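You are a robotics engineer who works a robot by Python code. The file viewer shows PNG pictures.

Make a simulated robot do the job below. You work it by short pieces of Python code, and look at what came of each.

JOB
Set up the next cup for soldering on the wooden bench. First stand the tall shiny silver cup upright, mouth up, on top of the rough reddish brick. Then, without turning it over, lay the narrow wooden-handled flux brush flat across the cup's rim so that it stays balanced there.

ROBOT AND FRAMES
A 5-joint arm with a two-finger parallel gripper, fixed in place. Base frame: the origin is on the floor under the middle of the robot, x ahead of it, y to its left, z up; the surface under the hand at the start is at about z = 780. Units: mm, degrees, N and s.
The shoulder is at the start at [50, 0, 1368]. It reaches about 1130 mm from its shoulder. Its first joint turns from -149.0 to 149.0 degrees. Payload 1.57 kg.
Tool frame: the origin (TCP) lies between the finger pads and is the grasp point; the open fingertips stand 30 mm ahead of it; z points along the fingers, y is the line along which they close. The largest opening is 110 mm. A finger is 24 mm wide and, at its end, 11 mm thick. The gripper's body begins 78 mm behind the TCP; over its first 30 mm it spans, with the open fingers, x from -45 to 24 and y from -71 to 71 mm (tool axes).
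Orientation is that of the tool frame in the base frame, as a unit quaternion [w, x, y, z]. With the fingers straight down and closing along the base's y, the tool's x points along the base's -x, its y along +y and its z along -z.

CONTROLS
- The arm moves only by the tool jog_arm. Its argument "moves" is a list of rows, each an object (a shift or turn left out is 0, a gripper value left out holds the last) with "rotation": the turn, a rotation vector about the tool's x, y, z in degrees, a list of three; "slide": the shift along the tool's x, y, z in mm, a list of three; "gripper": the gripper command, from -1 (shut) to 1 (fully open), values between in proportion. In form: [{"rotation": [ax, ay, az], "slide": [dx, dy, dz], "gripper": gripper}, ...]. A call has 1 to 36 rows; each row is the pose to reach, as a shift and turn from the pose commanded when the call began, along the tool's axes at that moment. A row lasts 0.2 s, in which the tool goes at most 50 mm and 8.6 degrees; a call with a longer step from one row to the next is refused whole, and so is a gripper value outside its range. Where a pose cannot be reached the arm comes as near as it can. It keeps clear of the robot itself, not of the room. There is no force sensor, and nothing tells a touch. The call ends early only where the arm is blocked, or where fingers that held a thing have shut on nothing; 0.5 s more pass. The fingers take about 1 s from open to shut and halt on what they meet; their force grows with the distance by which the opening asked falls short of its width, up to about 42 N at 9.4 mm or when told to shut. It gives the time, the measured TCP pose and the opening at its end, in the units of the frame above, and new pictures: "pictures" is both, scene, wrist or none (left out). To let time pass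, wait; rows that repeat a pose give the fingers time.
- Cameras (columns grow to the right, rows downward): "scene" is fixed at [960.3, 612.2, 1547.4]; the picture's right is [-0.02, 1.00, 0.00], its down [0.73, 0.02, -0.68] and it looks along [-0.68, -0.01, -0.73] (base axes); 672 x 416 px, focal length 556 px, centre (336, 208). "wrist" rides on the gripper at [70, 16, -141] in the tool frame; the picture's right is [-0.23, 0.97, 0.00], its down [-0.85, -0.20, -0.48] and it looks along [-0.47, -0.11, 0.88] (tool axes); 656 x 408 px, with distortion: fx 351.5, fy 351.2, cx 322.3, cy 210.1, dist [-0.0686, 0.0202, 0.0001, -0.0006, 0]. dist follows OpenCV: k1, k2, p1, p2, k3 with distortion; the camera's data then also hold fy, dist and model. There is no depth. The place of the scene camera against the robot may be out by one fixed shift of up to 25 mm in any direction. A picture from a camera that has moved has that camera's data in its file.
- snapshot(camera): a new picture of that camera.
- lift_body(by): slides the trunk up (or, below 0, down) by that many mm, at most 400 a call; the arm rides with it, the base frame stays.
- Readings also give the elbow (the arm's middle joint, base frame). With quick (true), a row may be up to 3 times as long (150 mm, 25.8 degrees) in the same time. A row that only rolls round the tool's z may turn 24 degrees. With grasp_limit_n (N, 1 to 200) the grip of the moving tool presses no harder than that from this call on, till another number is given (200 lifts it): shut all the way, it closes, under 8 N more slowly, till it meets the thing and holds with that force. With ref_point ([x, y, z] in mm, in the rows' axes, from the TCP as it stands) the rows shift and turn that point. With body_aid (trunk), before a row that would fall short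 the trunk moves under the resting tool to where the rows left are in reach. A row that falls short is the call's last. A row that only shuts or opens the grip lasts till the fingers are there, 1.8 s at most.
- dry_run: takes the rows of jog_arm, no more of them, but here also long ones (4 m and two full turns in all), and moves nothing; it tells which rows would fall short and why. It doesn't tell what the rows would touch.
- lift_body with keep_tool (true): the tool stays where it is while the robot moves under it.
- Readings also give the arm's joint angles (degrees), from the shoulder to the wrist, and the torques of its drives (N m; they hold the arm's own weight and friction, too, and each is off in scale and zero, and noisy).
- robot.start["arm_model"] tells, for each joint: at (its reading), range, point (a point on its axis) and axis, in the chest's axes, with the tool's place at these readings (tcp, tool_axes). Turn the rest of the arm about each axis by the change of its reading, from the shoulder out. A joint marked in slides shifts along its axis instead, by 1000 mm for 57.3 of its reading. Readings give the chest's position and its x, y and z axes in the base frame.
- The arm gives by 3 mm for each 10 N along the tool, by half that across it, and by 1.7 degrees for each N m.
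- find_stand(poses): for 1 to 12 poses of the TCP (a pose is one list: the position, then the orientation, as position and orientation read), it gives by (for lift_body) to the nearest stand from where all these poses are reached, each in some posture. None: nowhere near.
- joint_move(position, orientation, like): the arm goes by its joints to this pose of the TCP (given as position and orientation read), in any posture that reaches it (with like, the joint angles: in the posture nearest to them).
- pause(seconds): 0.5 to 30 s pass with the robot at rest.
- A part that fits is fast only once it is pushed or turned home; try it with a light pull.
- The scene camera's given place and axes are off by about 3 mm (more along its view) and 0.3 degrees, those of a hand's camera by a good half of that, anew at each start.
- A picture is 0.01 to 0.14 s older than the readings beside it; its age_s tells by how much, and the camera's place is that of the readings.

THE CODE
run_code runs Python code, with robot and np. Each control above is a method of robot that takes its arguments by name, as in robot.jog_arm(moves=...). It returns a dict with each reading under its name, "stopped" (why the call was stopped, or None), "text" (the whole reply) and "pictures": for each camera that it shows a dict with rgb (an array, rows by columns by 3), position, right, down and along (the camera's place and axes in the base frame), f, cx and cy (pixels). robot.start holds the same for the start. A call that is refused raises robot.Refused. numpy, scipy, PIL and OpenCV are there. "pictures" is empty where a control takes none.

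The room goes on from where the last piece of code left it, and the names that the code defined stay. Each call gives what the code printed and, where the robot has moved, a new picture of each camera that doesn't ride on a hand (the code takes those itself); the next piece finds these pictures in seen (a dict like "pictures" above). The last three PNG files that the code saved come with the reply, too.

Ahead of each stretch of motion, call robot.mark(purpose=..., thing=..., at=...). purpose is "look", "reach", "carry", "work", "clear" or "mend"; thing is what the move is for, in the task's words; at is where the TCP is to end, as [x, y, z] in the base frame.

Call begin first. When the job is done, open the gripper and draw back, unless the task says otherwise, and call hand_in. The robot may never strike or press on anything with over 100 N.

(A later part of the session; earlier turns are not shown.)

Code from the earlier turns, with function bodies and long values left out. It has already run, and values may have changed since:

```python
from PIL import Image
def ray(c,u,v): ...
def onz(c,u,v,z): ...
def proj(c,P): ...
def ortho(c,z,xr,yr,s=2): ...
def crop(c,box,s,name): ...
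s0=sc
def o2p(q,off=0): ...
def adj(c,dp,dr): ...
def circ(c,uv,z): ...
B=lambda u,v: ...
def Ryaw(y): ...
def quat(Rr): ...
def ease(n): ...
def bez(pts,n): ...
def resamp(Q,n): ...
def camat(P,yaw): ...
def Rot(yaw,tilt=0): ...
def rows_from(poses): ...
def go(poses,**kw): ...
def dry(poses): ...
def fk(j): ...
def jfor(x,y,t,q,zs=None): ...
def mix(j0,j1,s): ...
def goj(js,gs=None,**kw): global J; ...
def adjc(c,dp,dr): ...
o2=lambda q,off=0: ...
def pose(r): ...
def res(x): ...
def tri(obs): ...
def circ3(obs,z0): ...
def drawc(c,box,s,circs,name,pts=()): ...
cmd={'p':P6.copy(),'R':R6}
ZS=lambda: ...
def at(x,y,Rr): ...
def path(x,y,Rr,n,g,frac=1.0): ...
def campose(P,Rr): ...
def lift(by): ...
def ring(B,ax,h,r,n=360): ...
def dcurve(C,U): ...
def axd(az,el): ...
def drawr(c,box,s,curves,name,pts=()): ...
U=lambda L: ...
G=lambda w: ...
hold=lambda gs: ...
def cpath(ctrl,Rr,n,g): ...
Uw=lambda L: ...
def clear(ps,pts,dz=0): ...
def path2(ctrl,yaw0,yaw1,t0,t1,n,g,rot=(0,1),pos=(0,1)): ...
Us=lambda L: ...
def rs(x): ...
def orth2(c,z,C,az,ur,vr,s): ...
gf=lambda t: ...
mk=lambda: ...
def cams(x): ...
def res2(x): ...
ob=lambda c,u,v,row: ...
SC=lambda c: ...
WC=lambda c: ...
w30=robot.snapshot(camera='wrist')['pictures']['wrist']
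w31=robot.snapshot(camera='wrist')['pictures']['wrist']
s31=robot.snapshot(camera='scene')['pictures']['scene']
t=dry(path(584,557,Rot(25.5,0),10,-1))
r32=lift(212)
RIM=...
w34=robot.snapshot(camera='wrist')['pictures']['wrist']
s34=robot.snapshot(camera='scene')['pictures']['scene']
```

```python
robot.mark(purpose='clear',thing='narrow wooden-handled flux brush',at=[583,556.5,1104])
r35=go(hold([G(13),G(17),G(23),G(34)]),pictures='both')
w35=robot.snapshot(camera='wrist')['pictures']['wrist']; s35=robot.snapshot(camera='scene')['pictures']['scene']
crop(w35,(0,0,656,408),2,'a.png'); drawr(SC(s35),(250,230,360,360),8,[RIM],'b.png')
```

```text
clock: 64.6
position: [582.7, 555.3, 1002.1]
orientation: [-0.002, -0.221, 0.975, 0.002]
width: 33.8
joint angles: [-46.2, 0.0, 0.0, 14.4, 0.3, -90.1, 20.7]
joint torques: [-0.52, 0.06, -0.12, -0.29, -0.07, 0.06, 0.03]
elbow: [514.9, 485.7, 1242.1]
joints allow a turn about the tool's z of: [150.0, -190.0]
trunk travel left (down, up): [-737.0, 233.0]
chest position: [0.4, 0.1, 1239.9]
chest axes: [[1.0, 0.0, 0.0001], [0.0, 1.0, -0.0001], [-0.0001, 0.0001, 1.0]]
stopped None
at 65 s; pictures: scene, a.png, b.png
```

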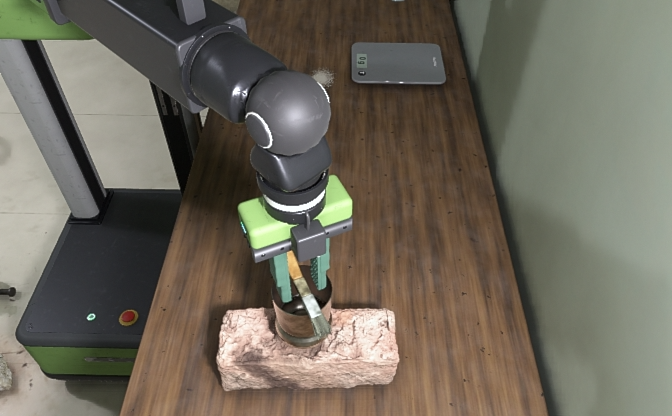

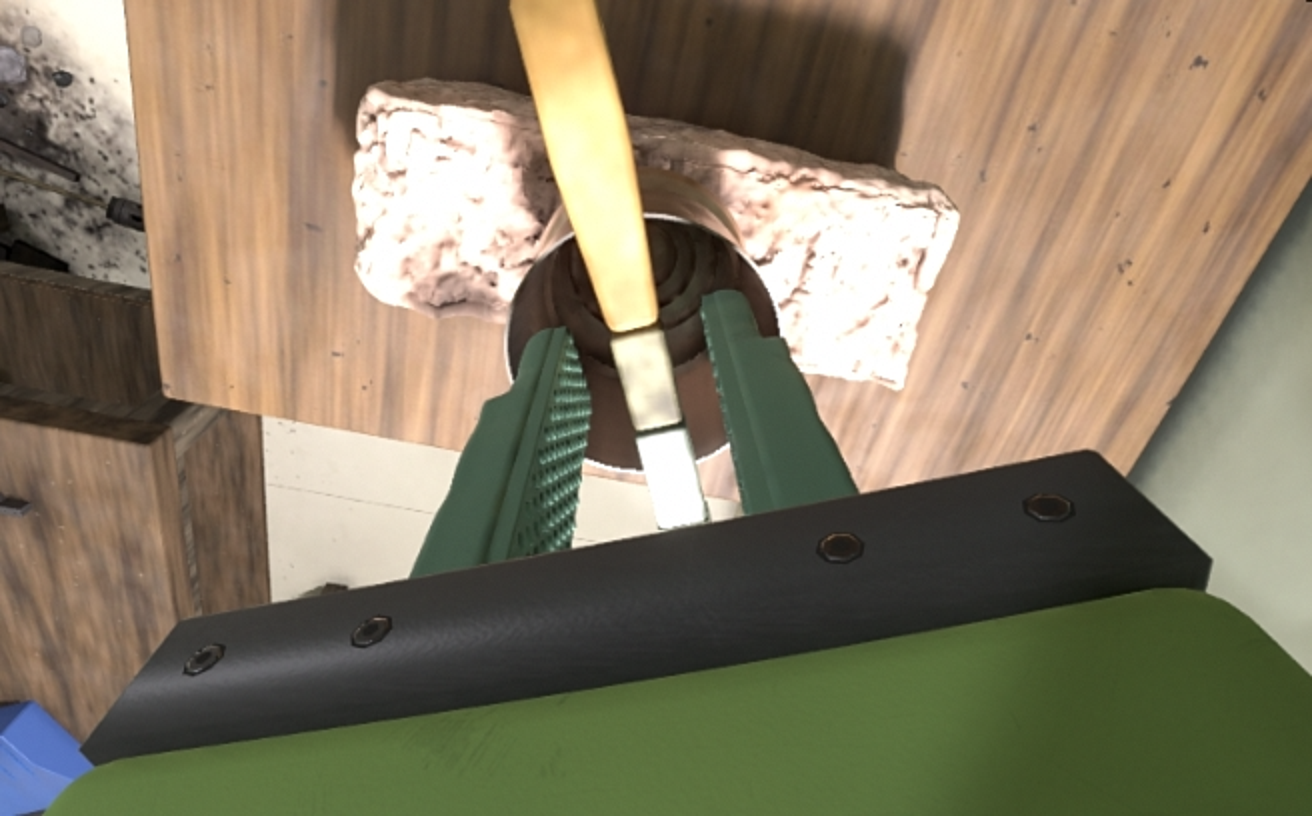

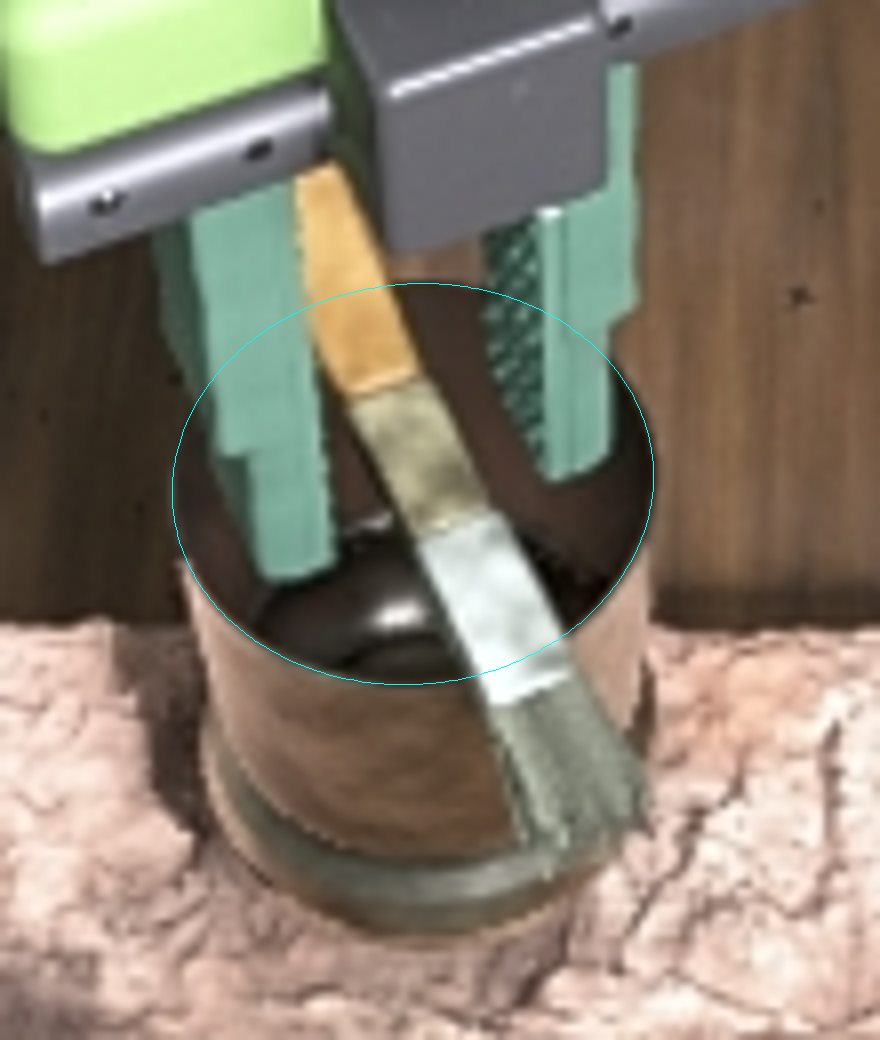

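```python
robot.mark(purpose='clear',thing='narrow wooden-handled flux brush',at=[475,505,1103])
r36=lift(100)
r37=go(path(475,505,Rot(25.5,0),6,1),pictures='both')
w37=robot.snapshot(camera='wrist')['pictures']['wrist']; s37=robot.snapshot(camera='scene')['pictures']['scene']
crop(w37,(0,0,656,408),2,'a.png'); drawr(SC(s37),(200,200,420,400),5,[RIM],'b.png')
Image.fromarray(np.clip(np.abs(s37['rgb'].astype(int)-s0['rgb'])*3,0,255).astype(np.uint8)).resize((1344,832)).save('c.png')
```

```text
clock: 66.3
position: [582.5, 557.5, 1103.1]
orientation: [-0.001, -0.221, 0.975, 0.001]
width: 33.8
joint angles: [-46.2, 0.0, 0.0, 14.4, 0.2, -90.1, 20.7]
joint torques: [-0.5, 0.06, -0.13, -0.18, 0.02, 0.0, -0.01]
elbow: [513.7, 481.6, 1343.4]
trunk travel left (down, up): [-837.0, 133.0]
chest position: [-0.2, -0.2, 1340.8]
chest axes: [[1.0, 0.0, 0.0001], [0.0, 1.0, -0.0001], [-0.0001, 0.0001, 1.0]] 
stopped None
clock: 68.1
position: [474.9, 503.9, 1102.8]
orientation: [-0.001, -0.221, 0.975, 0.001]
width: 110.0
joint angles: [-49.8, 0.0, 0.0, 8.0, 0.2, -90.0, 24.3]
joint torques: [-0.54, 0.07, -0.12, 0.27, 0.09, -0.09, 0.03]
elbow: [409.6, 430.5, 1340.7]
joints allow a turn about the tool's z of: [140.0, -190.0]
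trunk travel left (down, up): [-837.0, 133.0]
chest position: [-0.2, -0.2, 1340.8]
chest axes: [[1.0, 0.0, 0.0002], [0.0, 1.0, -0.0001], [-0.0002, 0.0001, 1.0]]
stopped None
at 68 s; pictures: scene, a.png, b.png, c.png
```

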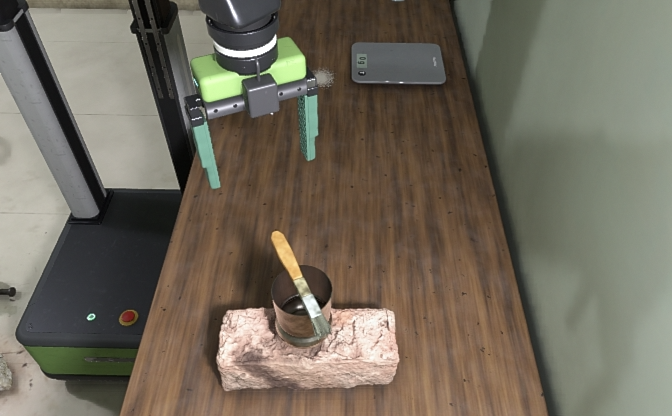

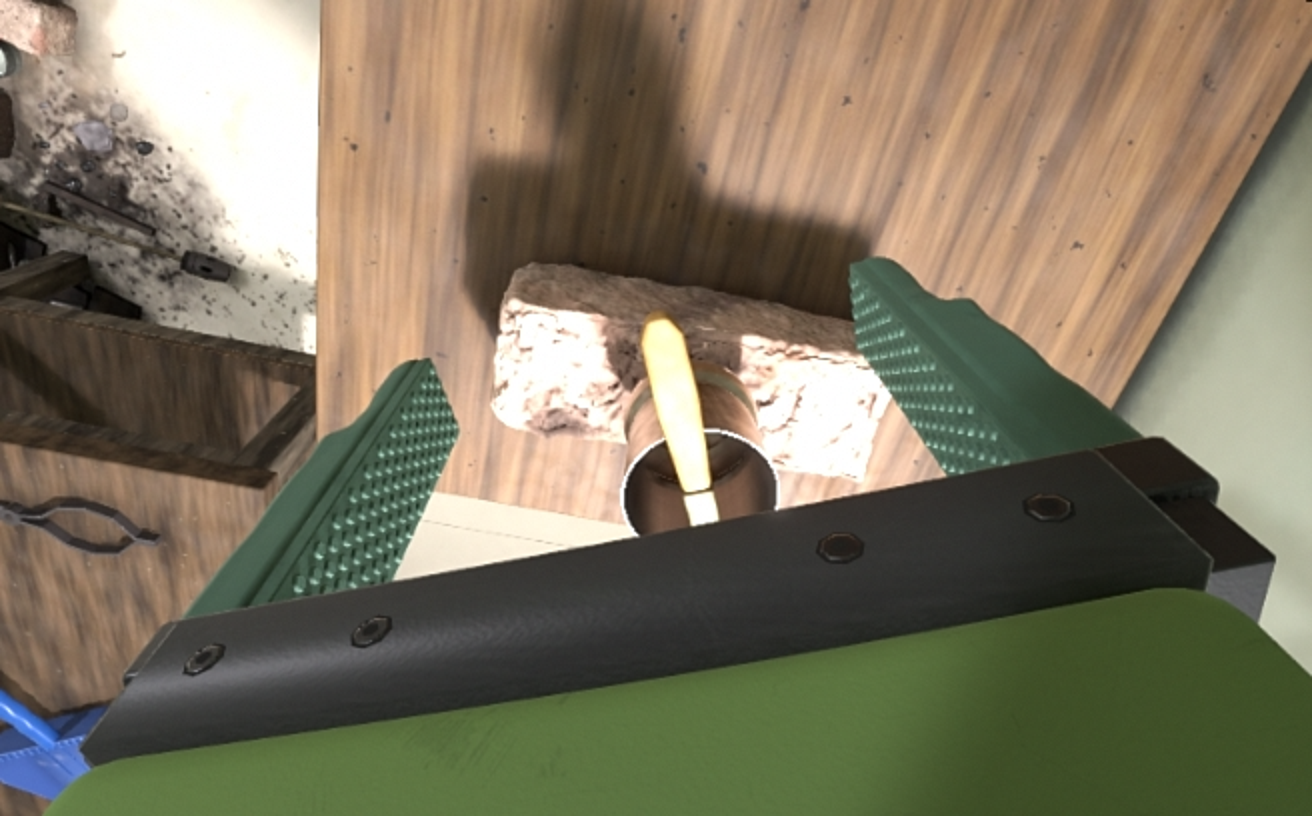

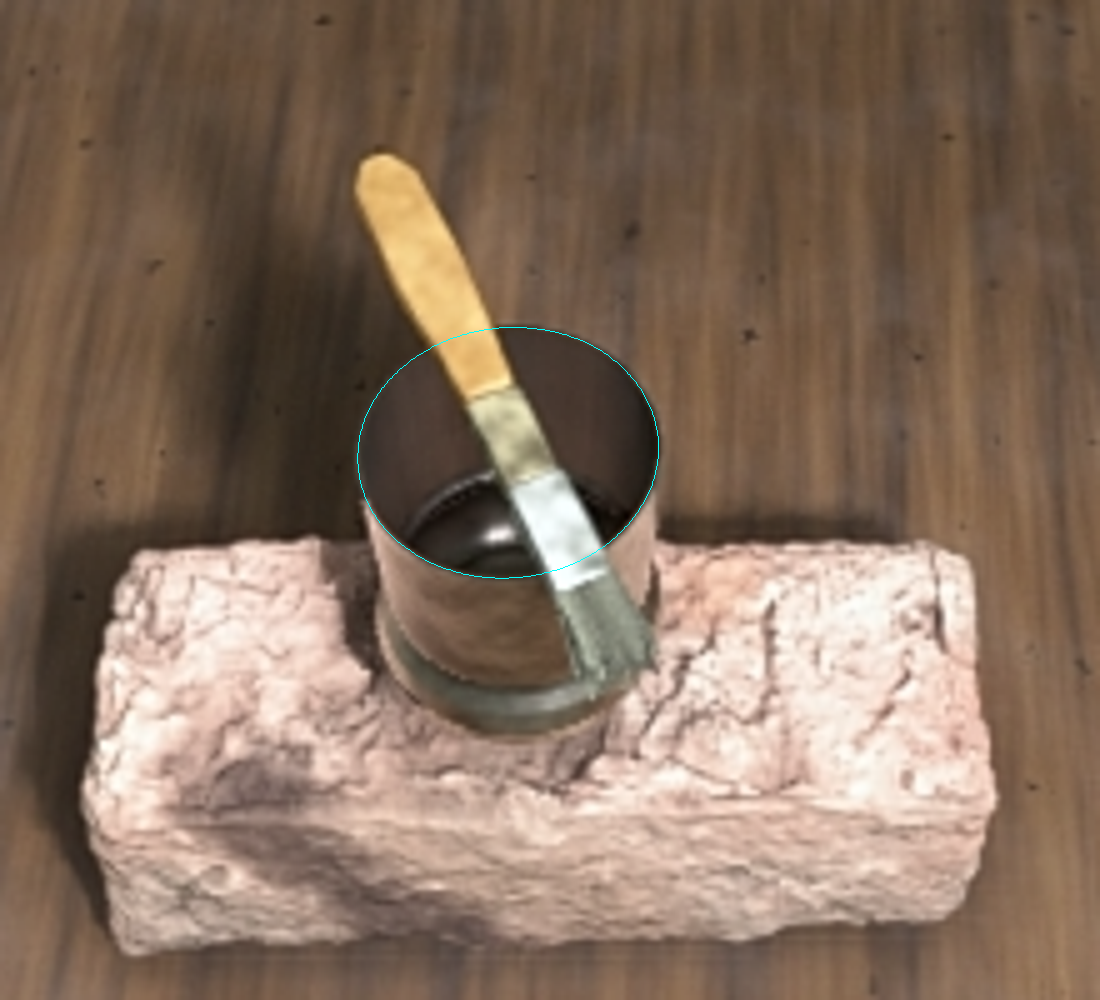

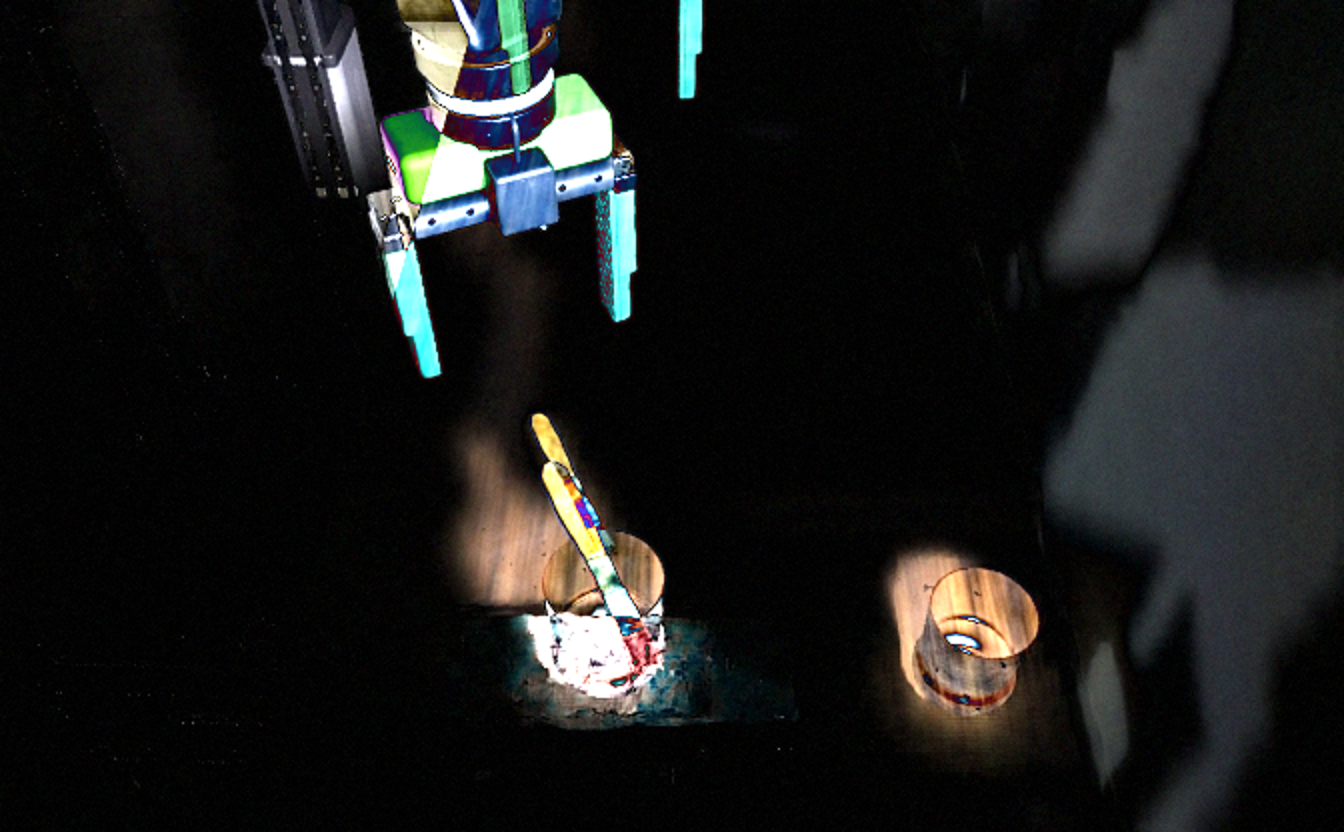

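Request:
hand_in()

```text
Handed in.
```

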